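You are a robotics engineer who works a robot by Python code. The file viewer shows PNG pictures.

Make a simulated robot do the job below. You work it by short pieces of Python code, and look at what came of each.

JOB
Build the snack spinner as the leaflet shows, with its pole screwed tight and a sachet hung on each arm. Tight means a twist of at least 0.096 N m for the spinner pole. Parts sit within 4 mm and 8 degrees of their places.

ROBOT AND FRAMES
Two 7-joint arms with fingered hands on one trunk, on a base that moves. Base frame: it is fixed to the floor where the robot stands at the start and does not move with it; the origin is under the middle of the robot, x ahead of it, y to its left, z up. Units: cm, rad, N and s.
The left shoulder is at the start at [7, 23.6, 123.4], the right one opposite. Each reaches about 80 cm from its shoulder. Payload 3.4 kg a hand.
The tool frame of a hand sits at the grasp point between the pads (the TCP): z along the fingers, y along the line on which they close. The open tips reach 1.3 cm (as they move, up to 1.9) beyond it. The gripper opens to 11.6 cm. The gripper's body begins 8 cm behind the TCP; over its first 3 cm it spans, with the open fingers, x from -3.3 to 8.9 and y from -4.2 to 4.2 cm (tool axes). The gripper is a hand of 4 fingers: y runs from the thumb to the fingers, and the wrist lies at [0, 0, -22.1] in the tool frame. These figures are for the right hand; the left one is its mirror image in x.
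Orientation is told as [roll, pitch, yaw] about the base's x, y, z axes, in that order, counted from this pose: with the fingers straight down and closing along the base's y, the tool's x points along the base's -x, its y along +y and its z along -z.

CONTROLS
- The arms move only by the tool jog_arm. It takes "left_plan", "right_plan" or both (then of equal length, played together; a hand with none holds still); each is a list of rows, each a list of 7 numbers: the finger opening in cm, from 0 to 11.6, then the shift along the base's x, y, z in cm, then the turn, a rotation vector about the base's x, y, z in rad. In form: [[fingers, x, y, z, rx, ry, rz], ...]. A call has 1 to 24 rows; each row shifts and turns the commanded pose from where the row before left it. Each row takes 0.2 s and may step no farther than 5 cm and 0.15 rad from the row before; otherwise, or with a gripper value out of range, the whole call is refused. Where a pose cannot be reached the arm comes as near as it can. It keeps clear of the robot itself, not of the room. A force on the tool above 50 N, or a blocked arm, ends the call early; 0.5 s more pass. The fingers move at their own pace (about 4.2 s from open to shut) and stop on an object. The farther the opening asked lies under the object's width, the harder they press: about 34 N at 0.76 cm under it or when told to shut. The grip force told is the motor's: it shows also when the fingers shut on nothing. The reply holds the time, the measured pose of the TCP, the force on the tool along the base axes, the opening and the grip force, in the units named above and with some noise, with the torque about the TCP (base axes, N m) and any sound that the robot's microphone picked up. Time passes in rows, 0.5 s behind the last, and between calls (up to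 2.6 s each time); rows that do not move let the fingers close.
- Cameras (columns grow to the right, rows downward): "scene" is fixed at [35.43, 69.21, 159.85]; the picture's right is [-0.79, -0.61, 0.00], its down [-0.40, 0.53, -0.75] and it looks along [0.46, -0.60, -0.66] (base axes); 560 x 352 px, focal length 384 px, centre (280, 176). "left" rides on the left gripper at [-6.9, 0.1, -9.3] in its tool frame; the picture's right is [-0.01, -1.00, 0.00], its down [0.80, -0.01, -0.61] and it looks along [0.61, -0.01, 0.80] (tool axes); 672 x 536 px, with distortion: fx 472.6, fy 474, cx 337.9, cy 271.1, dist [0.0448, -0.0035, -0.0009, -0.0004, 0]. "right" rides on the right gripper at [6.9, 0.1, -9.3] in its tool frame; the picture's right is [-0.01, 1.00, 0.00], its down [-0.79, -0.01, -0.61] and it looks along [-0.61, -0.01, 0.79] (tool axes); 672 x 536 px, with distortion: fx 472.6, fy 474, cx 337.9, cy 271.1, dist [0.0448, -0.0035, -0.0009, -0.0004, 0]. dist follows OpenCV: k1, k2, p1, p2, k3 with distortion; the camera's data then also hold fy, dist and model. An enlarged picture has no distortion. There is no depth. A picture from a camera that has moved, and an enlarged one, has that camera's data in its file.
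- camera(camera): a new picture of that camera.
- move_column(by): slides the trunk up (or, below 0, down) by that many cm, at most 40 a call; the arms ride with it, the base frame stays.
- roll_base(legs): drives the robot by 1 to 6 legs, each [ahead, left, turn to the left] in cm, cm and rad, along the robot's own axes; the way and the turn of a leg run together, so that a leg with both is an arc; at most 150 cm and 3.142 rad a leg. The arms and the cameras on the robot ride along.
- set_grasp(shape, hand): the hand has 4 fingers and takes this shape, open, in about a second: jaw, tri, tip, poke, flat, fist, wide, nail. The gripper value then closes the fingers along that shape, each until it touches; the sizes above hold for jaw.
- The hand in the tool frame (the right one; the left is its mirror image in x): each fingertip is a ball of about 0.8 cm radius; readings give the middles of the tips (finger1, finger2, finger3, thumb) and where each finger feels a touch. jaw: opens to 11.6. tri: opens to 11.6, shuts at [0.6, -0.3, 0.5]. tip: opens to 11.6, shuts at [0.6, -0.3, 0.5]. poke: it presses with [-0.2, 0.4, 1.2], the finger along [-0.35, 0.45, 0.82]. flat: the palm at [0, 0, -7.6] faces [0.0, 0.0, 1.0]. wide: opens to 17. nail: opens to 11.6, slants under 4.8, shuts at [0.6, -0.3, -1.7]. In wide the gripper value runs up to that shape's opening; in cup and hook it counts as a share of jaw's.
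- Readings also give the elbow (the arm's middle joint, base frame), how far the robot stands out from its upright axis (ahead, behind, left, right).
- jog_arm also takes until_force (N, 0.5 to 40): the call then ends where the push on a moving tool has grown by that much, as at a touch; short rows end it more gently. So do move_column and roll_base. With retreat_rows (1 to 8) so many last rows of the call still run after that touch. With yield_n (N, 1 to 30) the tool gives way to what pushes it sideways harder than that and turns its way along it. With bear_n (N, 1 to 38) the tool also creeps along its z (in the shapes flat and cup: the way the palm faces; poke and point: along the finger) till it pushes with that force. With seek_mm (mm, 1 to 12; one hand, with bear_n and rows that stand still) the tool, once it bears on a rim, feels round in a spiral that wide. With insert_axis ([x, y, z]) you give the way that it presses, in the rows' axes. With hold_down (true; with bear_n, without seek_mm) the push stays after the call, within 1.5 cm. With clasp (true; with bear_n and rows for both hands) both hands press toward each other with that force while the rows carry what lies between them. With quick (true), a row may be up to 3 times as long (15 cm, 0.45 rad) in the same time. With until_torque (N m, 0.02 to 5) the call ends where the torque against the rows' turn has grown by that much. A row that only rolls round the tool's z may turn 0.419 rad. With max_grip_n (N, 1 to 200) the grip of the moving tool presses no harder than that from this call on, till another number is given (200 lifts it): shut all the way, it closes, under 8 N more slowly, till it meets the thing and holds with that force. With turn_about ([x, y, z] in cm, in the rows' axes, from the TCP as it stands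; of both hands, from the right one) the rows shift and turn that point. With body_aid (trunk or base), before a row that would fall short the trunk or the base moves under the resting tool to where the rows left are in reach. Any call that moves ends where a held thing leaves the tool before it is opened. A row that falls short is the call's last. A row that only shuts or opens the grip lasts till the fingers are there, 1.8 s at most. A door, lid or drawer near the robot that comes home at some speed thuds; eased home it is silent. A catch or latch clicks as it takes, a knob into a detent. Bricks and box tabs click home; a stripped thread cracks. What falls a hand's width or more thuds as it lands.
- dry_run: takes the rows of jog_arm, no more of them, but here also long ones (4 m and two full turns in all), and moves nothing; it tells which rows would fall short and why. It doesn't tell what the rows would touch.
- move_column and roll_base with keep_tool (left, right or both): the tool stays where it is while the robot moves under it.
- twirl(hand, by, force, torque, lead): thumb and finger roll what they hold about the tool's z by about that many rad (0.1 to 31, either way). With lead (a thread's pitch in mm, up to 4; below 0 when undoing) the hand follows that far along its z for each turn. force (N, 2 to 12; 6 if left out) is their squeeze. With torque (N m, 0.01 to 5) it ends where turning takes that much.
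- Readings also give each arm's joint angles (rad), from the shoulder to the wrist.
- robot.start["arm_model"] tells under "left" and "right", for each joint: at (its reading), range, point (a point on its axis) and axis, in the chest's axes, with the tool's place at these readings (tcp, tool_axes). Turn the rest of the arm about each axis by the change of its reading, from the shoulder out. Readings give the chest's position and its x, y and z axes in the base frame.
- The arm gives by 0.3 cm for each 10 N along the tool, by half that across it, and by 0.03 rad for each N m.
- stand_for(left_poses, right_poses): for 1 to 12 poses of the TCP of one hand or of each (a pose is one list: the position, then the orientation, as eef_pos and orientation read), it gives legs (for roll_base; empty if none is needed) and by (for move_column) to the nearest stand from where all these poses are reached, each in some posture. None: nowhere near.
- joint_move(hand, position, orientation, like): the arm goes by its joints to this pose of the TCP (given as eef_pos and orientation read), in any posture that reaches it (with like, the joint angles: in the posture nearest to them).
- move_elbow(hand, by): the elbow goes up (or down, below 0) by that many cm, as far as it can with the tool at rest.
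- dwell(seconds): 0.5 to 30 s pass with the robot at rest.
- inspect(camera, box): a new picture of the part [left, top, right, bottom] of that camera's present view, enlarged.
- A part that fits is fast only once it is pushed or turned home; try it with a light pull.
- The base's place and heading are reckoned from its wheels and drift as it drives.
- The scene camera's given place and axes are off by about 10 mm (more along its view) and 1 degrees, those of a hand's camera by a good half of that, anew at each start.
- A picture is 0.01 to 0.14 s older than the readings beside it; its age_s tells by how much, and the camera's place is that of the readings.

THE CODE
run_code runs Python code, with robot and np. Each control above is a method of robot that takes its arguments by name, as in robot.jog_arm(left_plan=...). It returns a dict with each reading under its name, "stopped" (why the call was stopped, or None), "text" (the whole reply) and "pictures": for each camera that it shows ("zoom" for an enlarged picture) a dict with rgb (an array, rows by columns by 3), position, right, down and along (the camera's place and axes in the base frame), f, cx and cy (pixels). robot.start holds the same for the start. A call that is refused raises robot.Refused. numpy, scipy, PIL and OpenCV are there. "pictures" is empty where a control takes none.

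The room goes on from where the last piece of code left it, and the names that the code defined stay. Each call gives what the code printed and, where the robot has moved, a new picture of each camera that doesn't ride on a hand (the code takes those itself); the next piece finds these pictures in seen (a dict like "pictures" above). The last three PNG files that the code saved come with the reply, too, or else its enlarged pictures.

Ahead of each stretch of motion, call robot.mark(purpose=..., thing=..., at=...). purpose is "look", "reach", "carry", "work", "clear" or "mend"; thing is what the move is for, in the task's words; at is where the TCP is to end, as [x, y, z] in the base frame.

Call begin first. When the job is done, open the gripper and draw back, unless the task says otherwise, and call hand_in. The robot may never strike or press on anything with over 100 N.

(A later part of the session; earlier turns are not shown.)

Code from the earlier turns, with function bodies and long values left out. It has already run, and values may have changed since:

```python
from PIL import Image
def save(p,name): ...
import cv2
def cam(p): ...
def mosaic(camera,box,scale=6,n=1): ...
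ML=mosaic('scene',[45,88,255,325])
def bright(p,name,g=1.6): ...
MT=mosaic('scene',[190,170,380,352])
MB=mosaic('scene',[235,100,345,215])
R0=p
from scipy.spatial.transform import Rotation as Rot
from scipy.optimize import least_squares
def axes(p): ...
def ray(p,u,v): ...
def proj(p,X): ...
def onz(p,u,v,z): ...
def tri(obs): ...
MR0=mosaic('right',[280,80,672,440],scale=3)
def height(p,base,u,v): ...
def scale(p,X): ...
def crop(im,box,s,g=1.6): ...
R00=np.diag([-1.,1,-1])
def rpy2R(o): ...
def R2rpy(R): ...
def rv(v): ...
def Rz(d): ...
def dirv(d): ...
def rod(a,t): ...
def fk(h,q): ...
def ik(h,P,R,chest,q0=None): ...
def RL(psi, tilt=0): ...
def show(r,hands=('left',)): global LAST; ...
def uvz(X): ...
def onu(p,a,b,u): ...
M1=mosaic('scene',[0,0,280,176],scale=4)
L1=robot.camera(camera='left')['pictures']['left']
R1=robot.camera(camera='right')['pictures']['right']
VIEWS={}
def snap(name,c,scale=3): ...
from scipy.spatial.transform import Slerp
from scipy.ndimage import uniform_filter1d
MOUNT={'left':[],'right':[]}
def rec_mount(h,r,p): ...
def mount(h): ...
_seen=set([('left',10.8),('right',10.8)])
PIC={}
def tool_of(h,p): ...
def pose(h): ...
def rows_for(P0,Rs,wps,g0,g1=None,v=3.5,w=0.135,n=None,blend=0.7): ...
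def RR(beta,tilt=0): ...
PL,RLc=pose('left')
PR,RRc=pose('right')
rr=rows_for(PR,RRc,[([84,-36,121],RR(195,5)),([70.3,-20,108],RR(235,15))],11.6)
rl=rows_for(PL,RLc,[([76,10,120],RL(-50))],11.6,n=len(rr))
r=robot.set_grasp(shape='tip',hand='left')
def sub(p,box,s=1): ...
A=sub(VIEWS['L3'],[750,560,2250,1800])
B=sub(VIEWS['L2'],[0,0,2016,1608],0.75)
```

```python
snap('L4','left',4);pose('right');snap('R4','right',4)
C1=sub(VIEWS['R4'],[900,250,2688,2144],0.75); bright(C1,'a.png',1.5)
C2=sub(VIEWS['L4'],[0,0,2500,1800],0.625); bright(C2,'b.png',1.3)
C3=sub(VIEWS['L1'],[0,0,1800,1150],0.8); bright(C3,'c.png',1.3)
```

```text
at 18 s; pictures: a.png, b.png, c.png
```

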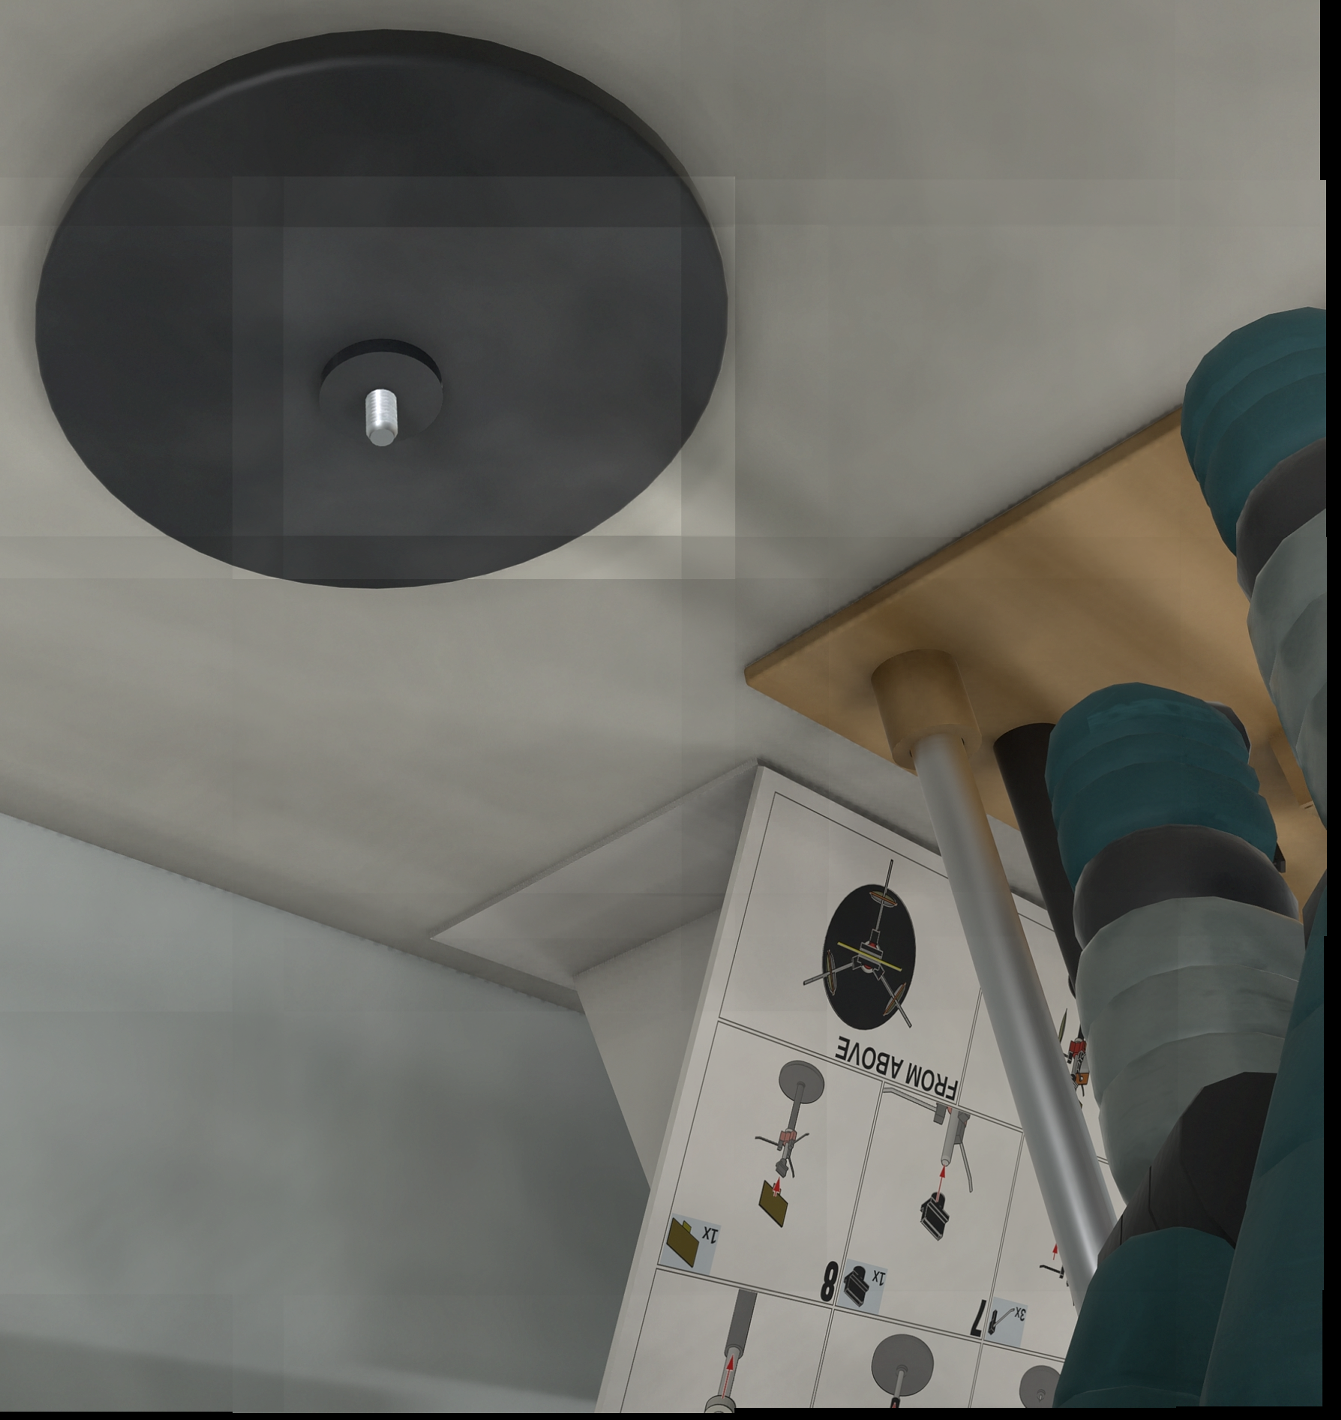

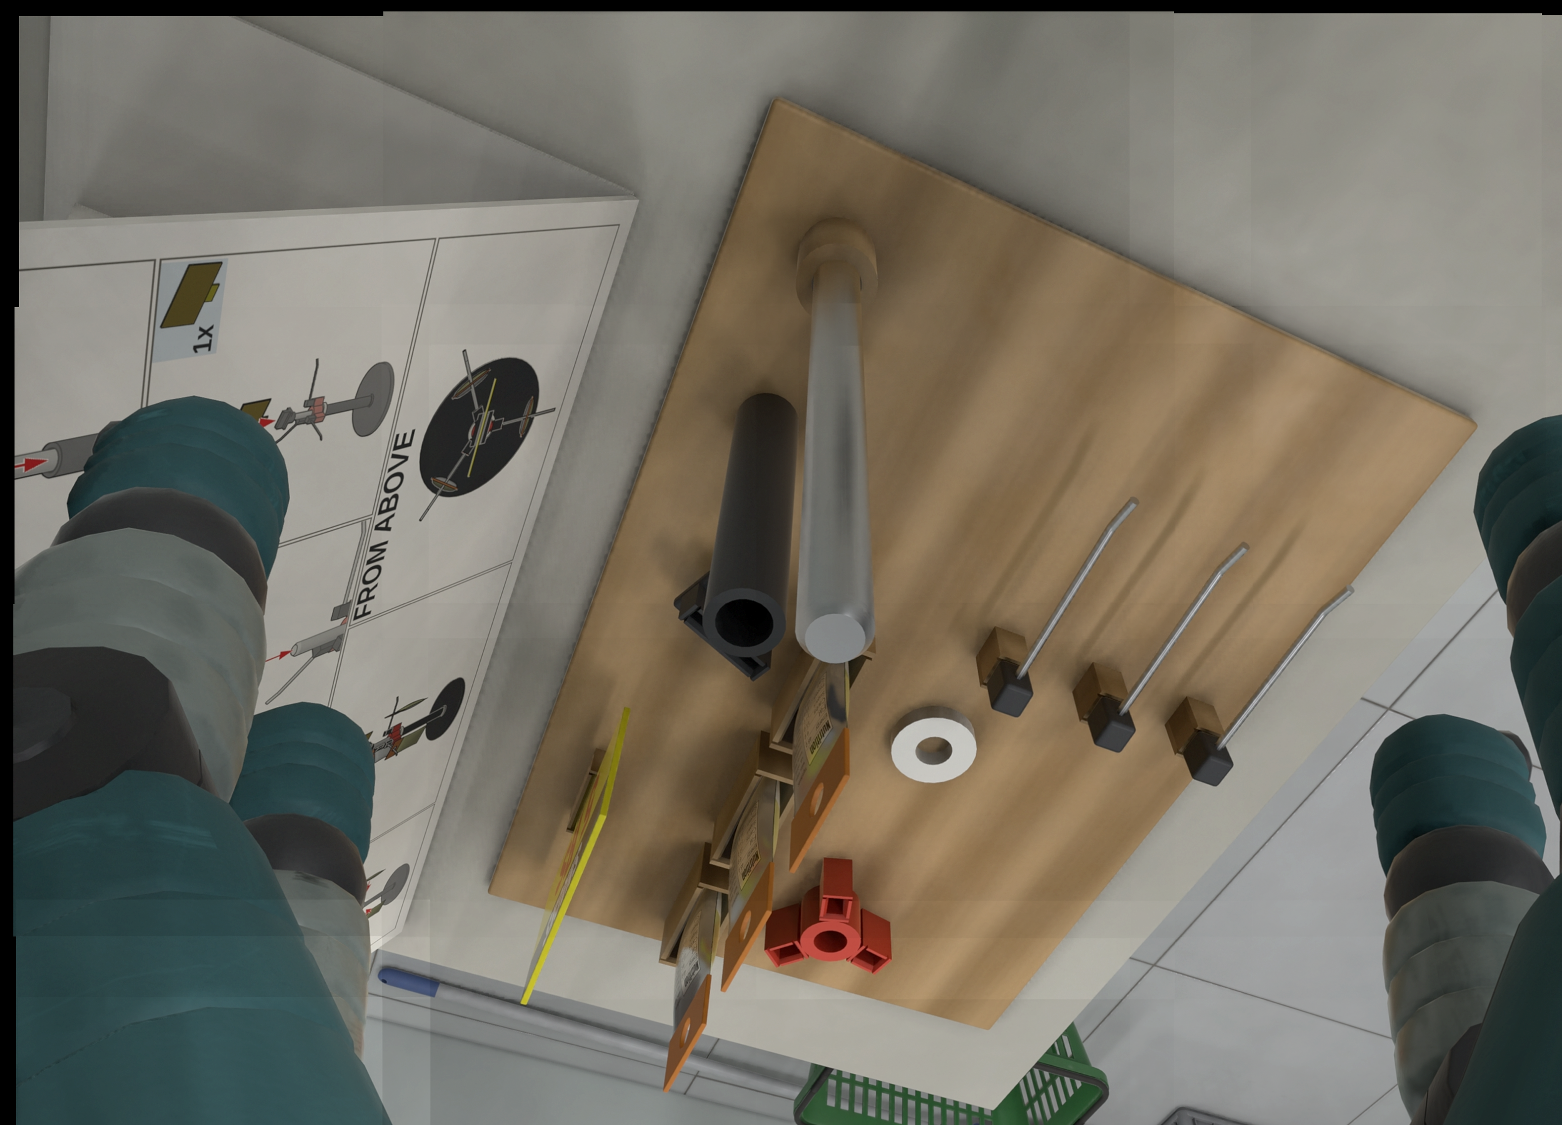

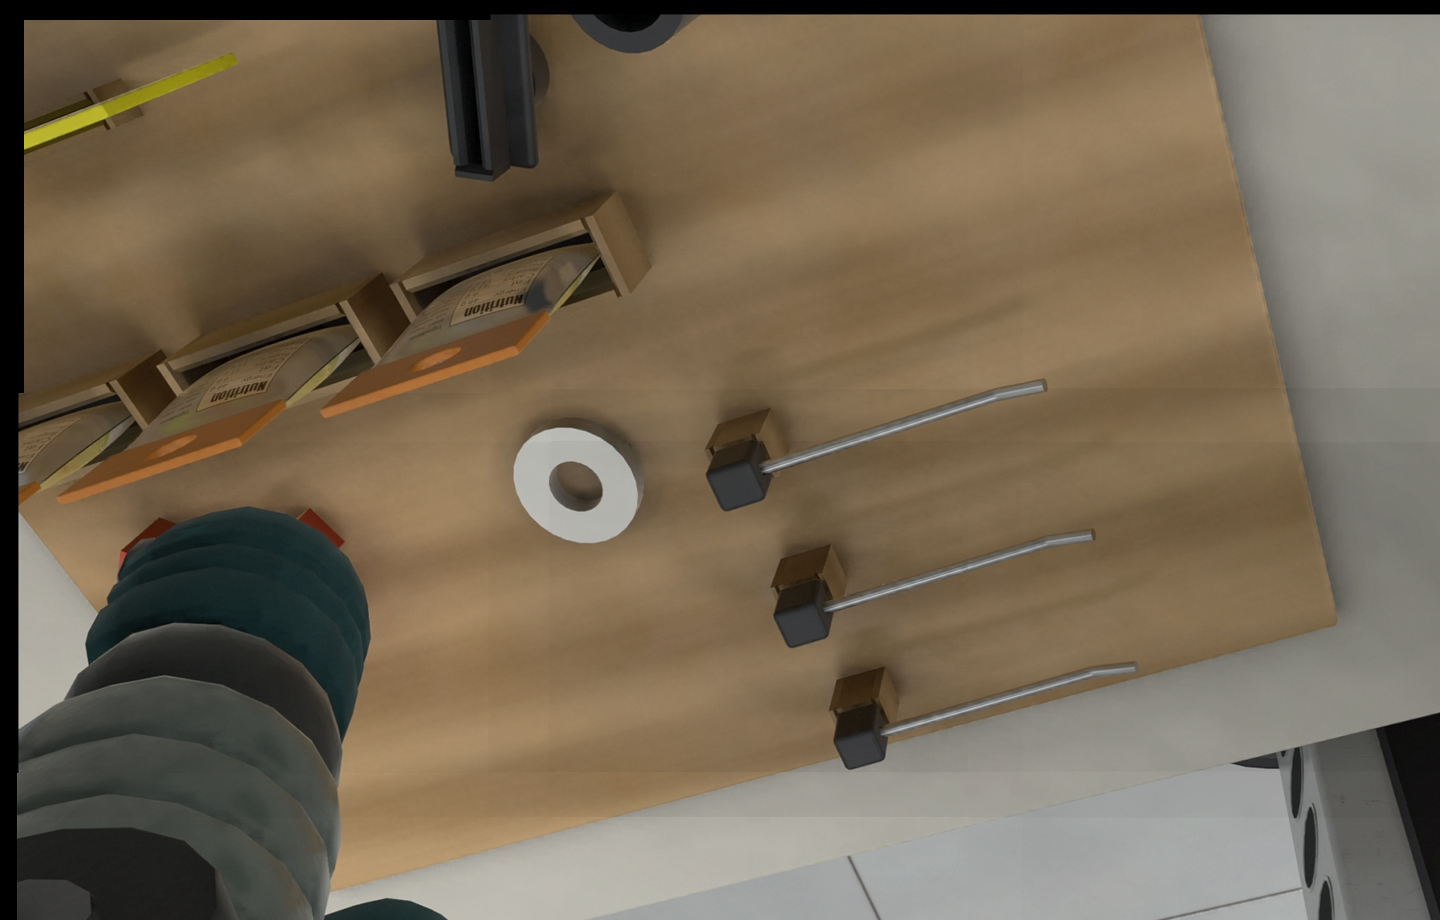

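```python
for m in (ML,MT,MB,M1): m.update(cam='scene',stand=0,name='S')
MR0.update(cam='right',stand=0,name='R0')
OBS=[]
def add(p,sig=1.5,**kw):
    c=cam(p)
    for k,q in kw.items(): OBS.append((c,k,np.array(q[:2],float),q[2] if len(q)>2 else sig))
add(MT,washer=(633,495.5),hub=(523.5,744.5),a1=(695,328),a2=(818,359.5),a3=(945.5,392),t1=(759,170),t2=(875.5,196.5),t3=(993.5,225),cA=(1067,189,3),cB=(453,47,4),cC=(0,800,4),cD=(845,1085,4),
 k1=(253,318),k2=(90,598),s1a=(512,198),s1b=(460,298),s2a=(434,349),s2b=(375.5,466),s3a=(346,524),s3b=(278,660),lA=(206,49),lB=(244,203),lC=(132,153.5),lD=(319,92))
add(MB,stud=(364.5,210.5),pole=(203.5,86),sleeve=(148,392))
add(ML,lE=(1087,444),lF=(976,283))
add(A,washer=(742,637.5),hub=(577,943.5),a1=(867,558),a2=(1032,614),a3=(1189,669),t1=(1064,236),t2=(1242,309),t3=(1410,378),cC=(29,866,3),cD=(831,1087,3),
 k1=(211,741),k2=(85,1043),s1a=(603,673),s1b=(514,831),s2a=(479,893),s2b=(404,1022),s3a=(375,1073),s3b=(312,1184),pole=(580,450),sleeve=(437,429.5),lB=(135,90))
add(B,washer=(754,451),hub=(657,671.5),a1=(825,368),a2=(937,412),a3=(1042,455),t1=(948,112),t2=(1071,172),t3=(1186,229),cA=(1323,48,3),cC=(307,628,3),cD=(831,787,3),k1=(379,475),s3b=(473,809),sleeve=(469,137),lB=(317,19),lC=(153,112))
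add(C2,washer=(934,750),hub=(830,941),a1=(1012.5,700),a2=(1115,735),a3=(1213,770),t1=(1135,500),t2=(1245,546),t3=(1350,589),cA=(1477,425,3),cB=(775,98,3),cC=(488,893,3),cD=(989,1030,3),k1=(603,815),k2=(524,1003),pole=(834.5,637.5),sleeve=(744.5,622.5),lA=(464,350),lB=(554,409.5),lC=(420,520),lD=(619,225),lE=(437.5,238.5),lF=(158,259.5))
add(C3,washer=(576,485.5),a1=(735,486),a2=(802,624),a3=(860,749),t1=(1046,385),t2=(1094,535),t3=(1137,667),cA=(1337,625,3),k1=(104,111),s1a=(516,351),s1b=(323,414),s2a=(241,443),s2b=(60,500))
add(C1,stud=(382,437),cB=(746,683,3),lA=(804,983.5),lB=(892,860),lC=(911,1026.5),lD=(775.5,792),lE=(718.5,1019),lF=(657,1267))
add(MR0,stud=(313.5,918),cA=(733,100,3),cB=(803,824,3),t3=(1070,160))
CAL={'left':np.zeros(6),'right':np.zeros(6),'scene':np.zeros(6)};STO={0:np.zeros(3),1:np.zeros(3),2:np.zeros(3)};VO={};LM={}
def campose(c,CAL=CAL,STO=STO,VO=VO):
    if '_R' not in c: c['_R']=axes(c)
    R=c['_R'];k=CAL[c['cam']];P=c['position']+R@k[:3];R=R@rv(k[3:])
    if c['cam']!='scene':
        if c.get('name') in VO: o=VO[c['name']];P=P+o[:3];R=rv(o[3:])@R
        s=STO[c['stand']];Q=rod([0,0,1],s[2]);P=Q@(P-[40,-20,0])+[40+s[0],-20+s[1],0];R=Q@R
    return P,R
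def fix(p):
    P,R=campose(cam(p));d=dict(p);d.pop('_R',None);d.update(position=P,right=R[:,0],down=R[:,1],along=R[:,2]);return d
EXTRA=[lambda L:[(L[a][2]-L['cA'][2])/0.05 for a in ('cB','cC','cD')]+[(L[a][2]-L['a1'][2])/0.03 for a in ('a2','a3')]]
def ba(verbose=True):
    names=sorted({o[1] for o in OBS});vn=sorted({o[0]['name'] for o in OBS if o[0]['cam']!='scene'})
    for n in names:
        if n not in LM: LM[n]=tri([(fix(o[0]),*o[2]) for o in OBS if o[1]==n])[0]
    x0=np.r_[CAL['left'],CAL['right'],CAL['scene'],STO[0],STO[1],np.concatenate([VO.get(v,np.zeros(6)) for v in vn]),np.concatenate([LM[n] for n in names])]
    G={}
    for o in OBS: G.setdefault(id(o[0]),[]).append(o)
    G=[(g[0][0],[names.index(o[1]) for o in g],np.array([o[2] for o in g]),np.array([o[3] for o in g])) for g in G.values()]
    def un(x):
        return {'left':x[:6],'right':x[6:12],'scene':x[12:18]},{0:x[18:21],1:x[21:24],2:np.zeros(3)},{v:x[24+6*i:30+6*i] for i,v in enumerate(vn)},x[24+6*len(vn):].reshape(-1,3)
    def f(x):
        C_,S_,V_,L_=un(x);res=[]
        for c,idx,uv,sg in G:
            P,R=campose(c,C_,S_,V_);X=(L_[idx]-P)@R
            res.append(((X[:,:2]/X[:,2:]*[c['f'],c.get('fy',c['f'])]+[c['cx'],c['cy']]-uv)/sg[:,None]).ravel())
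        hs=np.array([.35]*3+[.007]*3)
        res+= [C_['left']/hs,C_['right']/hs,C_['scene']/(hs*3),S_[0]/[1,1,.02],S_[1]/[.3,.3,.005]]+[V_[v]/([.03]*3+[.001]*3) for v in vn]
        Ld=dict(zip(names,L_));Ld['CAL']=C_
        res+=[np.array(e(Ld)) for e in EXTRA]
        return np.concatenate(res)
    s=least_squares(f,x0,x_scale='jac',loss='soft_l1',f_scale=2)
    C_,S_,V_,L_=un(s.x);CAL.update(C_);STO.update(S_);VO.update(V_);LM.update(dict(zip(names,L_)))
    sd=np.sqrt(np.diag(np.linalg.pinv(s.jac.T@s.jac)));Cs,_,_,Ls=un(sd)
    for k in CAL: print(k,CAL[k].round(4).tolist(),'+-',Cs[k].round(4).tolist())
    i=0
    for c,idx,uv,sg in G:
        e=s.fun[i:i+2*len(idx)].reshape(-1,2);i+=2*len(idx)
        print(c['name'],'rms',round(float(np.sqrt((e**2).mean())),2),[(names[j],e[k].round(1).tolist()) for k,j in enumerate(idx) if abs(e[k]).max()>2.5],VO.get(c['name'],np.zeros(0)).round(4).tolist())
    if verbose:
        print(STO)
        for n,l,sd_ in zip(names,L_,Ls): print(n,l,sd_)
ba()
def overlay(p,pts=(),lines=(),g=1.3,col=(0,255,0)):
    im=np.clip(255*(p['rgb']/255.*g)**0.85,0,255).astype(np.uint8).copy();q=fix(p)
    for X in pts:
        u=proj(q,X)[0]
        if abs(u).max()<1e4: cv2.drawMarker(im,(int(round(u[0])),int(round(u[1]))),(255,0,255),cv2.MARKER_CROSS,12,1)
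    for L_ in lines: cv2.polylines(im,[np.clip(proj(q,L_)*16,-1e6,1e6).astype(np.int32)],False,col,1,cv2.LINE_AA,4)
    return Image.fromarray(im)
def circ(c,r,n=(0,0,1),k=48):
    n=np.array(n,float);n/=np.linalg.norm(n);a=np.cross(n,[0.3,1,0.1]);a/=np.linalg.norm(a);b=np.cross(n,a);t=np.linspace(0,2*np.pi,k+1)
    return np.array(c)+r*(np.outer(np.cos(t),a)+np.outer(np.sin(t),b))
def tipcircles(p,h,tips):
    P,R=tool_of(h,p);o=fix(p)['position']
    return [circ(P+R@np.array(t),0.8,P+R@np.array(t)-o) for t in tips]
v=sub(VIEWS['L4'],[0,0,2688,2144],0.5)
overlay(v,lines=tipcircles(v,'left',LAST['left_fingertips'])).save('a.png')
```

```text
left [-0.2846, 0.0614, -0.5049, 0.0061, -0.0021, -0.0006] +- [0.1265, 0.2036, 0.255, 0.0022, 0.0033, 0.0038]
right [-0.3635, -0.3666, 0.0221, 0.0022, -0.0055, 0.0007] +- [0.233, 0.3354, 0.2621, 0.0042, 0.0042, 0.0041]
scene [0.1349, -0.3028, 1.7723, 0.0013, 0.0079, 0.0139] +- [0.4252, 0.4834, 0.6628, 0.0038, 0.0038, 0.0036]
S rms 0.65 [('cB', [-3.6, -0.8])] []
S rms 0.13 [] []
S rms 0.14 [] []
L3 rms 0.25 [] [-0.009, -0.013, -0.0051, -0.0008, 0.0002, 0.0002]
L2 rms 0.29 [] [-0.002, -0.0037, 0.0084, 0.0, 0.0002, 0.0001]
L4 rms 0.25 [] [0.0076, 0.0148, 0.0037, 0.0005, -0.0004, -0.0001]
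L1 rms 0.33 [] [0.0021, 0.0059, -0.0044, 0.0002, 0.0, -0.0003]
R4 rms 0.46 [] [0.0006, -0.0027, -0.0008, -0.0, 0.0001, -0.0001]
R0 rms 0.45 [] [0.0002, -0.0003, -0.0013, -0.0001, -0.0, -0.0]
{0: array([ 0.172, -0.379, -0.003]), 1: array([ 0.007,  0.231, -0.001]), 2: array([0., 0., 0.])}
a1 [67.378 16.416 90.988] [0.212 0.181 0.397]
a2 [62.667 14.9   90.985] [0.239 0.188 0.397]
a3 [57.914 13.431 90.988] [0.267 0.199 0.398]
cA [60.504 -3.247 86.815] [0.248 0.183 0.419]
cB [88.876  5.555 86.825] [0.122 0.132 0.419]
cC [76.586 45.33  86.82 ] [0.248 0.353 0.421]
cD [48.179 36.534 86.817] [0.37  0.339 0.422]
hub [62.359 34.189 89.493] [0.273 0.284 0.409]
k1 [78.609 28.95  95.492] [0.18  0.223 0.376]
k2 [74.782 41.214 95.474] [0.234 0.308 0.381]
lA [92.457 16.917 92.786] [0.119 0.154 0.387]
lB [88.65  19.377 87.64 ] [0.124 0.166 0.412]
lC [90.502 23.501 92.77 ] [0.135 0.189 0.39 ]
lD [90.605 12.073 87.503] [0.112 0.135 0.414]
lE [94.738 13.425 94.805] [0.113 0.136 0.376]
lF [ 98.925  14.681 102.393] [0.124 0.146 0.347]
pole [ 83.987   8.206 110.818] [0.128 0.118 0.321]
s1a [73.596 19.813 97.242] [0.183 0.179 0.369]
s1b [72.017 25.015 97.372] [0.202 0.209 0.37 ]
s2a [71.254 27.374 97.315] [0.212 0.223 0.371]
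s2b [69.681 32.604 97.347] [0.232 0.257 0.372]
s3a [68.943 34.942 97.284] [0.243 0.275 0.374]
s3b [67.306 40.178 97.352] [0.265 0.31  0.375]
sleeve [ 81.945  14.823 100.872] [0.137 0.142 0.351]
stud [ 90.959 -13.574  89.598] [0.137 0.158 0.394]
t1 [70.32   6.939 90.418] [0.186 0.143 0.4  ]
t2 [65.562  5.469 90.452] [0.215 0.156 0.401]
t3 [60.828  4.011 90.478] [0.243 0.171 0.4  ]
washer [66.028 22.368 87.792] [0.228 0.212 0.414]
at 18 s; pictures: a.png
```

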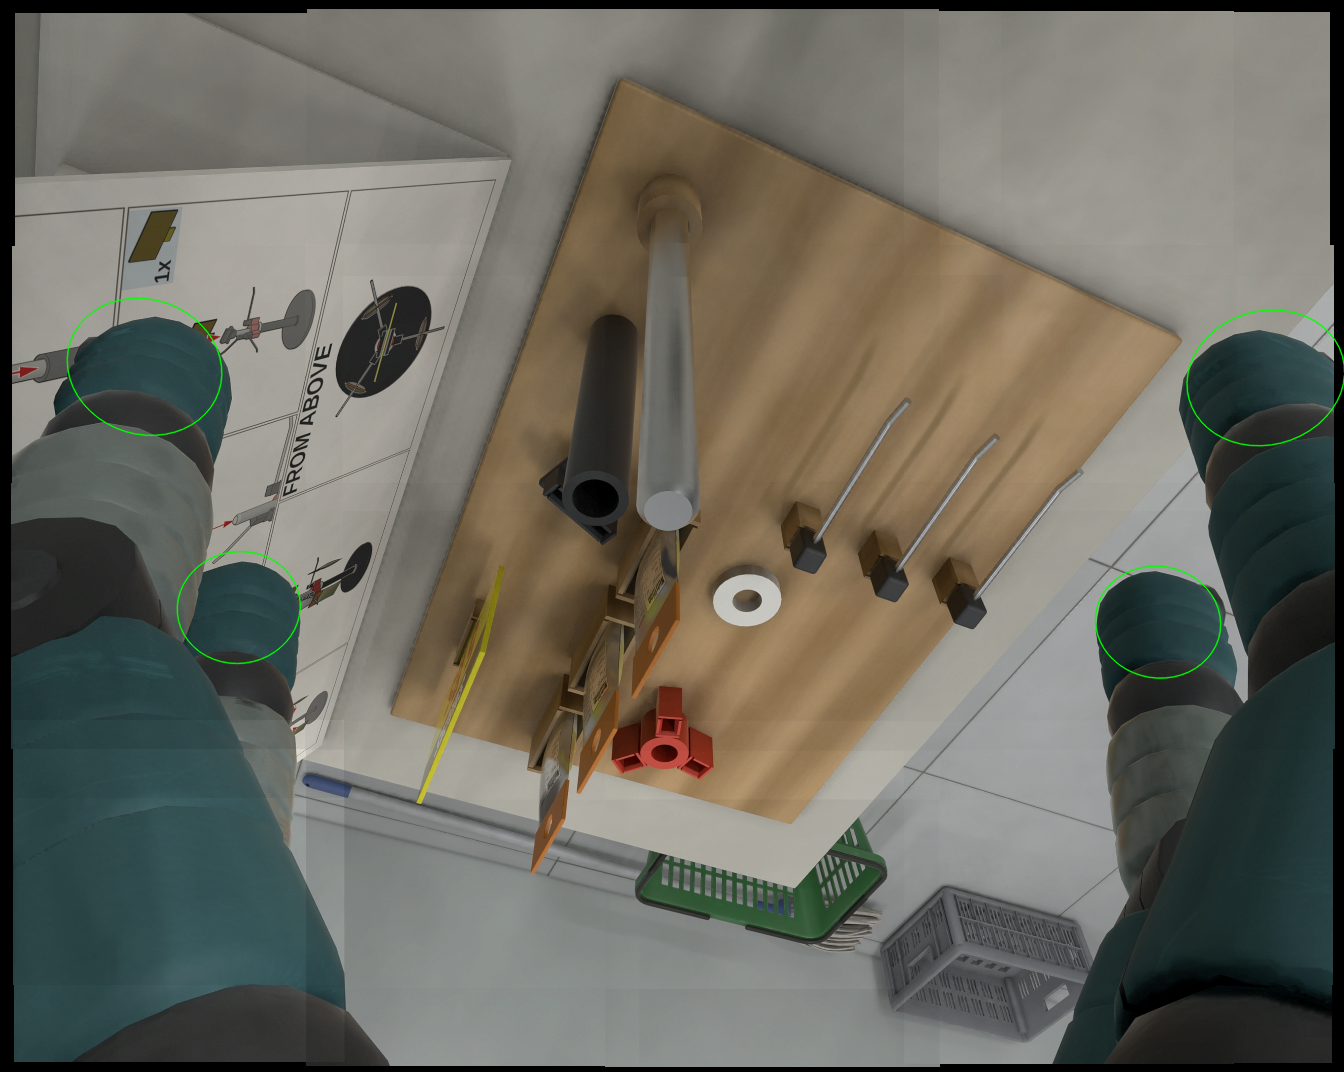

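```python
st=LM['stud']
print('boss top',height(fix(C1),st,381,396),height(fix(MB),st,364,232))
print('pole holder top',tri([(fix(MB),216,486),(fix(C1),938,752)]))
def go(h,wps,g=None,dry=False,v=3.5,w=0.135,n=None,still=0,blend=0.7,quiet=False,**kw):
    P,R=pose(h)
    if g is None: g=GR[h]
    rows=rows_for(P,R,wps,g,v=v,w=w,n=n,blend=blend)+[[float(g),0,0,0,0,0,0]]*still
    if dry:
        for_dry=rows if len(rows)<=24 else rows_for(P,R,wps,g,v=v,w=w,n=24,blend=blend)
        print(len(rows),robot.dry_run(**{h+'_plan':for_dry})['text']);return rows
    GR[h]=g
    k=int(np.ceil(len(rows)/24));m=int(np.ceil(len(rows)/k))
    for i in range(0,len(rows),m):
        r=robot.jog_arm(**{h+'_plan':rows[i:i+m]},**kw)
        if r['stopped']: break
    show(r,(h,));P,R=pose(h);print('  now',P,'err',P-np.array(wps[-1][0]),Rot.from_matrix(R@wps[-1][1].T).as_rotvec());return r
GR={'left':11.6,'right':11.6}
PL,RLc=pose('left');PR,RRc=pose('right')
hold=np.r_[st[:2],0]+6.0*dirv(235)
rr=rows_for(PR,RRc,[(hold+[0,0,92.5],RR(235,30))],5.0,v=2)
rl=rows_for(PL,RLc,[(np.r_[LM['pole'][:2],114]-0.6*dirv(-50),RL(-50))],4.0,n=len(rr))
print(len(rr)); d=robot.dry_run(left_plan=rl,right_plan=rr)['text'];print(d)
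if d.startswith('every row'):
    robot.mark(purpose='reach',thing='spinner pole',at=[83.6,8.7,114])
    r=robot.jog_arm(left_plan=rl,right_plan=rr);GR.update(left=4.0,right=5.0); show(r,('left','right'))
    print(pose('left')[0],pose('right')[0]);bright(PIC['left'],'a.png',1.3);bright(PIC['right'],'b.png',1.5)
```

```text
boss top [ 90.958 -13.573  88.123] [ 90.962 -13.571  88.245]
pole holder top (array([83.98 ,  8.245, 90.048]), [0.078, 0.078])
11
every row is in reach
left fingertips at the last pose, as now bent (base frame): [[89.8, 11.5, 113.5], [87.4, 14.4, 113.5], [77.3, 5.9, 113.5], [79.7, 3.0, 113.5]]
right fingertips at the last pose, as now bent (base frame): [[81.2, -15.9, 91.1], [83.0, -13.2, 93.0], [93.9, -20.8, 93.0], [92.0, -23.5, 91.1]]
t 20.3 stopped: None
left pos [83.46, 8.61, 114.04] rpy [0.001, 0.004, -0.871] F [-0.6, -0.2, -0.5] T [0.02, 0.04, 0.02] w 3.9 gf 0.0
  tips [[-1.88, 2.77, 0.46], [1.87, 2.82, 0.49], [1.91, -2.82, 0.45], [-1.86, -2.75, 0.52]] q [1.086, 1.585, -1.124, 2.166, 1.55, -1.536, 1.286] elbow [56.32, 22.91, 137.35]
right pos [87.36, -18.57, 92.53] rpy [0.001, -0.523, 0.959] F [0.0, 0.0, 0.9] T [0.02, 0.01, 0.03] w 4.97 gf 0.0
  tips [[1.94, 3.31, 0.56], [-1.93, 3.27, 0.56], [-1.91, -3.26, 0.47], [1.87, -3.19, 0.48]] q [0.965, 0.262, -1.738, 1.597, -2.517, 0.857, 2.239] elbow [75.31, -56.3, 121.57]
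  > left joints allow a turn about the tool's z of: [4.189, -1.571]
  > right joints allow a turn about the tool's z of: [1.396, -6.283]
  > stops so far: 1
[ 83.619   8.723 114.148] [ 87.272 -18.478  92.459]
at 20 s; pictures: scene, a.png, b.png
```

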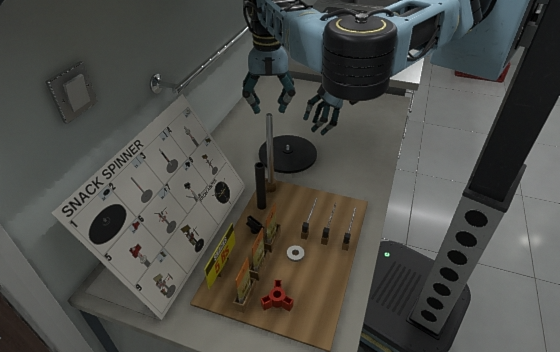

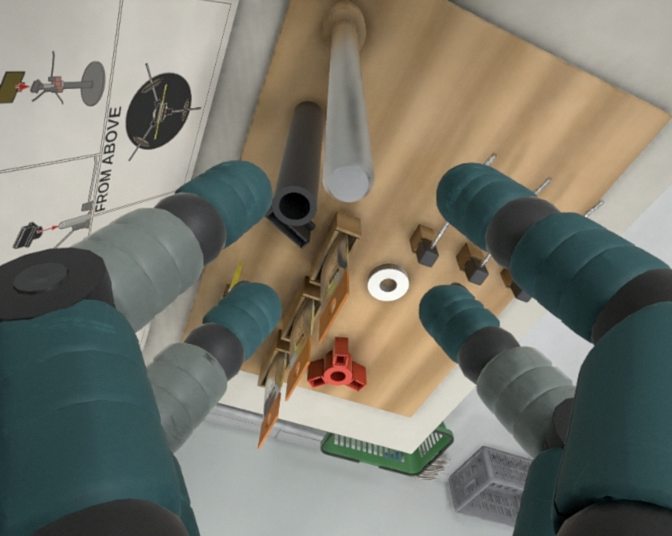

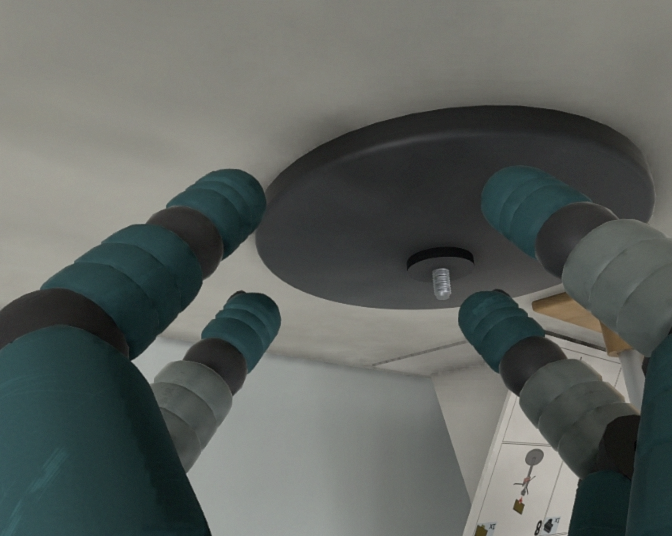

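```python
print(r['text'])
snap('L5','left',3);snap('R5','right',3)
S2=mosaic('scene',[235,60,365,215]);S2.update(cam='scene',stand=2,name='S')
overlay(S2,pts=[LM[k] for k in LM],g=1.6).save('a.png')
D2=sub(VIEWS['R5'],[600,250,2016,1608]);overlay(D2,pts=[LM[k] for k in LM],g=1.6).save('b.png')
D3=sub(VIEWS['L5'],[0,0,2016,1500],0.75);overlay(D3,pts=[LM[k] for k in LM],lines=tipcircles(D3,'left',LAST['left_fingertips'])).save('c.png')
```

```text
clock: 20.3
left_eef_pos: [83.46, 8.61, 114.04]
left_orientation: [0.001, 0.004, -0.871]
left_contact_force: [-0.6, -0.2, -0.5]
left_wrist_torque: [0.02, 0.04, 0.02]
left_gripper_width: 3.9
left_gripper_force: 0.0
left_shape: tip
left_fingertips: [[-1.88, 2.77, 0.46], [1.87, 2.82, 0.49], [1.91, -2.82, 0.45], [-1.86, -2.75, 0.52]]
left_joint angles: [1.086, 1.585, -1.124, 2.166, 1.55, -1.536, 1.286]
left_elbow: [56.32, 22.91, 137.35]
right_eef_pos: [87.36, -18.57, 92.53]
right_orientation: [0.001, -0.523, 0.959]
right_contact_force: [0.0, 0.0, 0.9]
right_wrist_torque: [0.02, 0.01, 0.03]
right_gripper_width: 4.97
right_gripper_force: 0.0
right_shape: jaw
right_fingertips: [[1.94, 3.31, 0.56], [-1.93, 3.27, 0.56], [-1.91, -3.26, 0.47], [1.87, -3.19, 0.48]]
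right_joint angles: [0.965, 0.262, -1.738, 1.597, -2.517, 0.857, 2.239]
right_elbow: [75.31, -56.3, 121.57]
left joints allow a turn about the tool's z of: [4.189, -1.571]
right joints allow a turn about the tool's z of: [1.396, -6.283]
trunk travel left (down, up): [-88.0, 6.0]
robot x, y, heading: [46.75, -27.97, -0.005]
stands out: [46.3, 26.3, 57.6, 33.9]
chest position: [46.91, -28.0, 137.44]
chest axes: [[1.0, -0.0055, -0.002], [0.0055, 1.0, -0.0014], [0.002, 0.0014, 1.0]]
stops so far: 1
at 20 s; pictures: a.png, b.png, c.png
```

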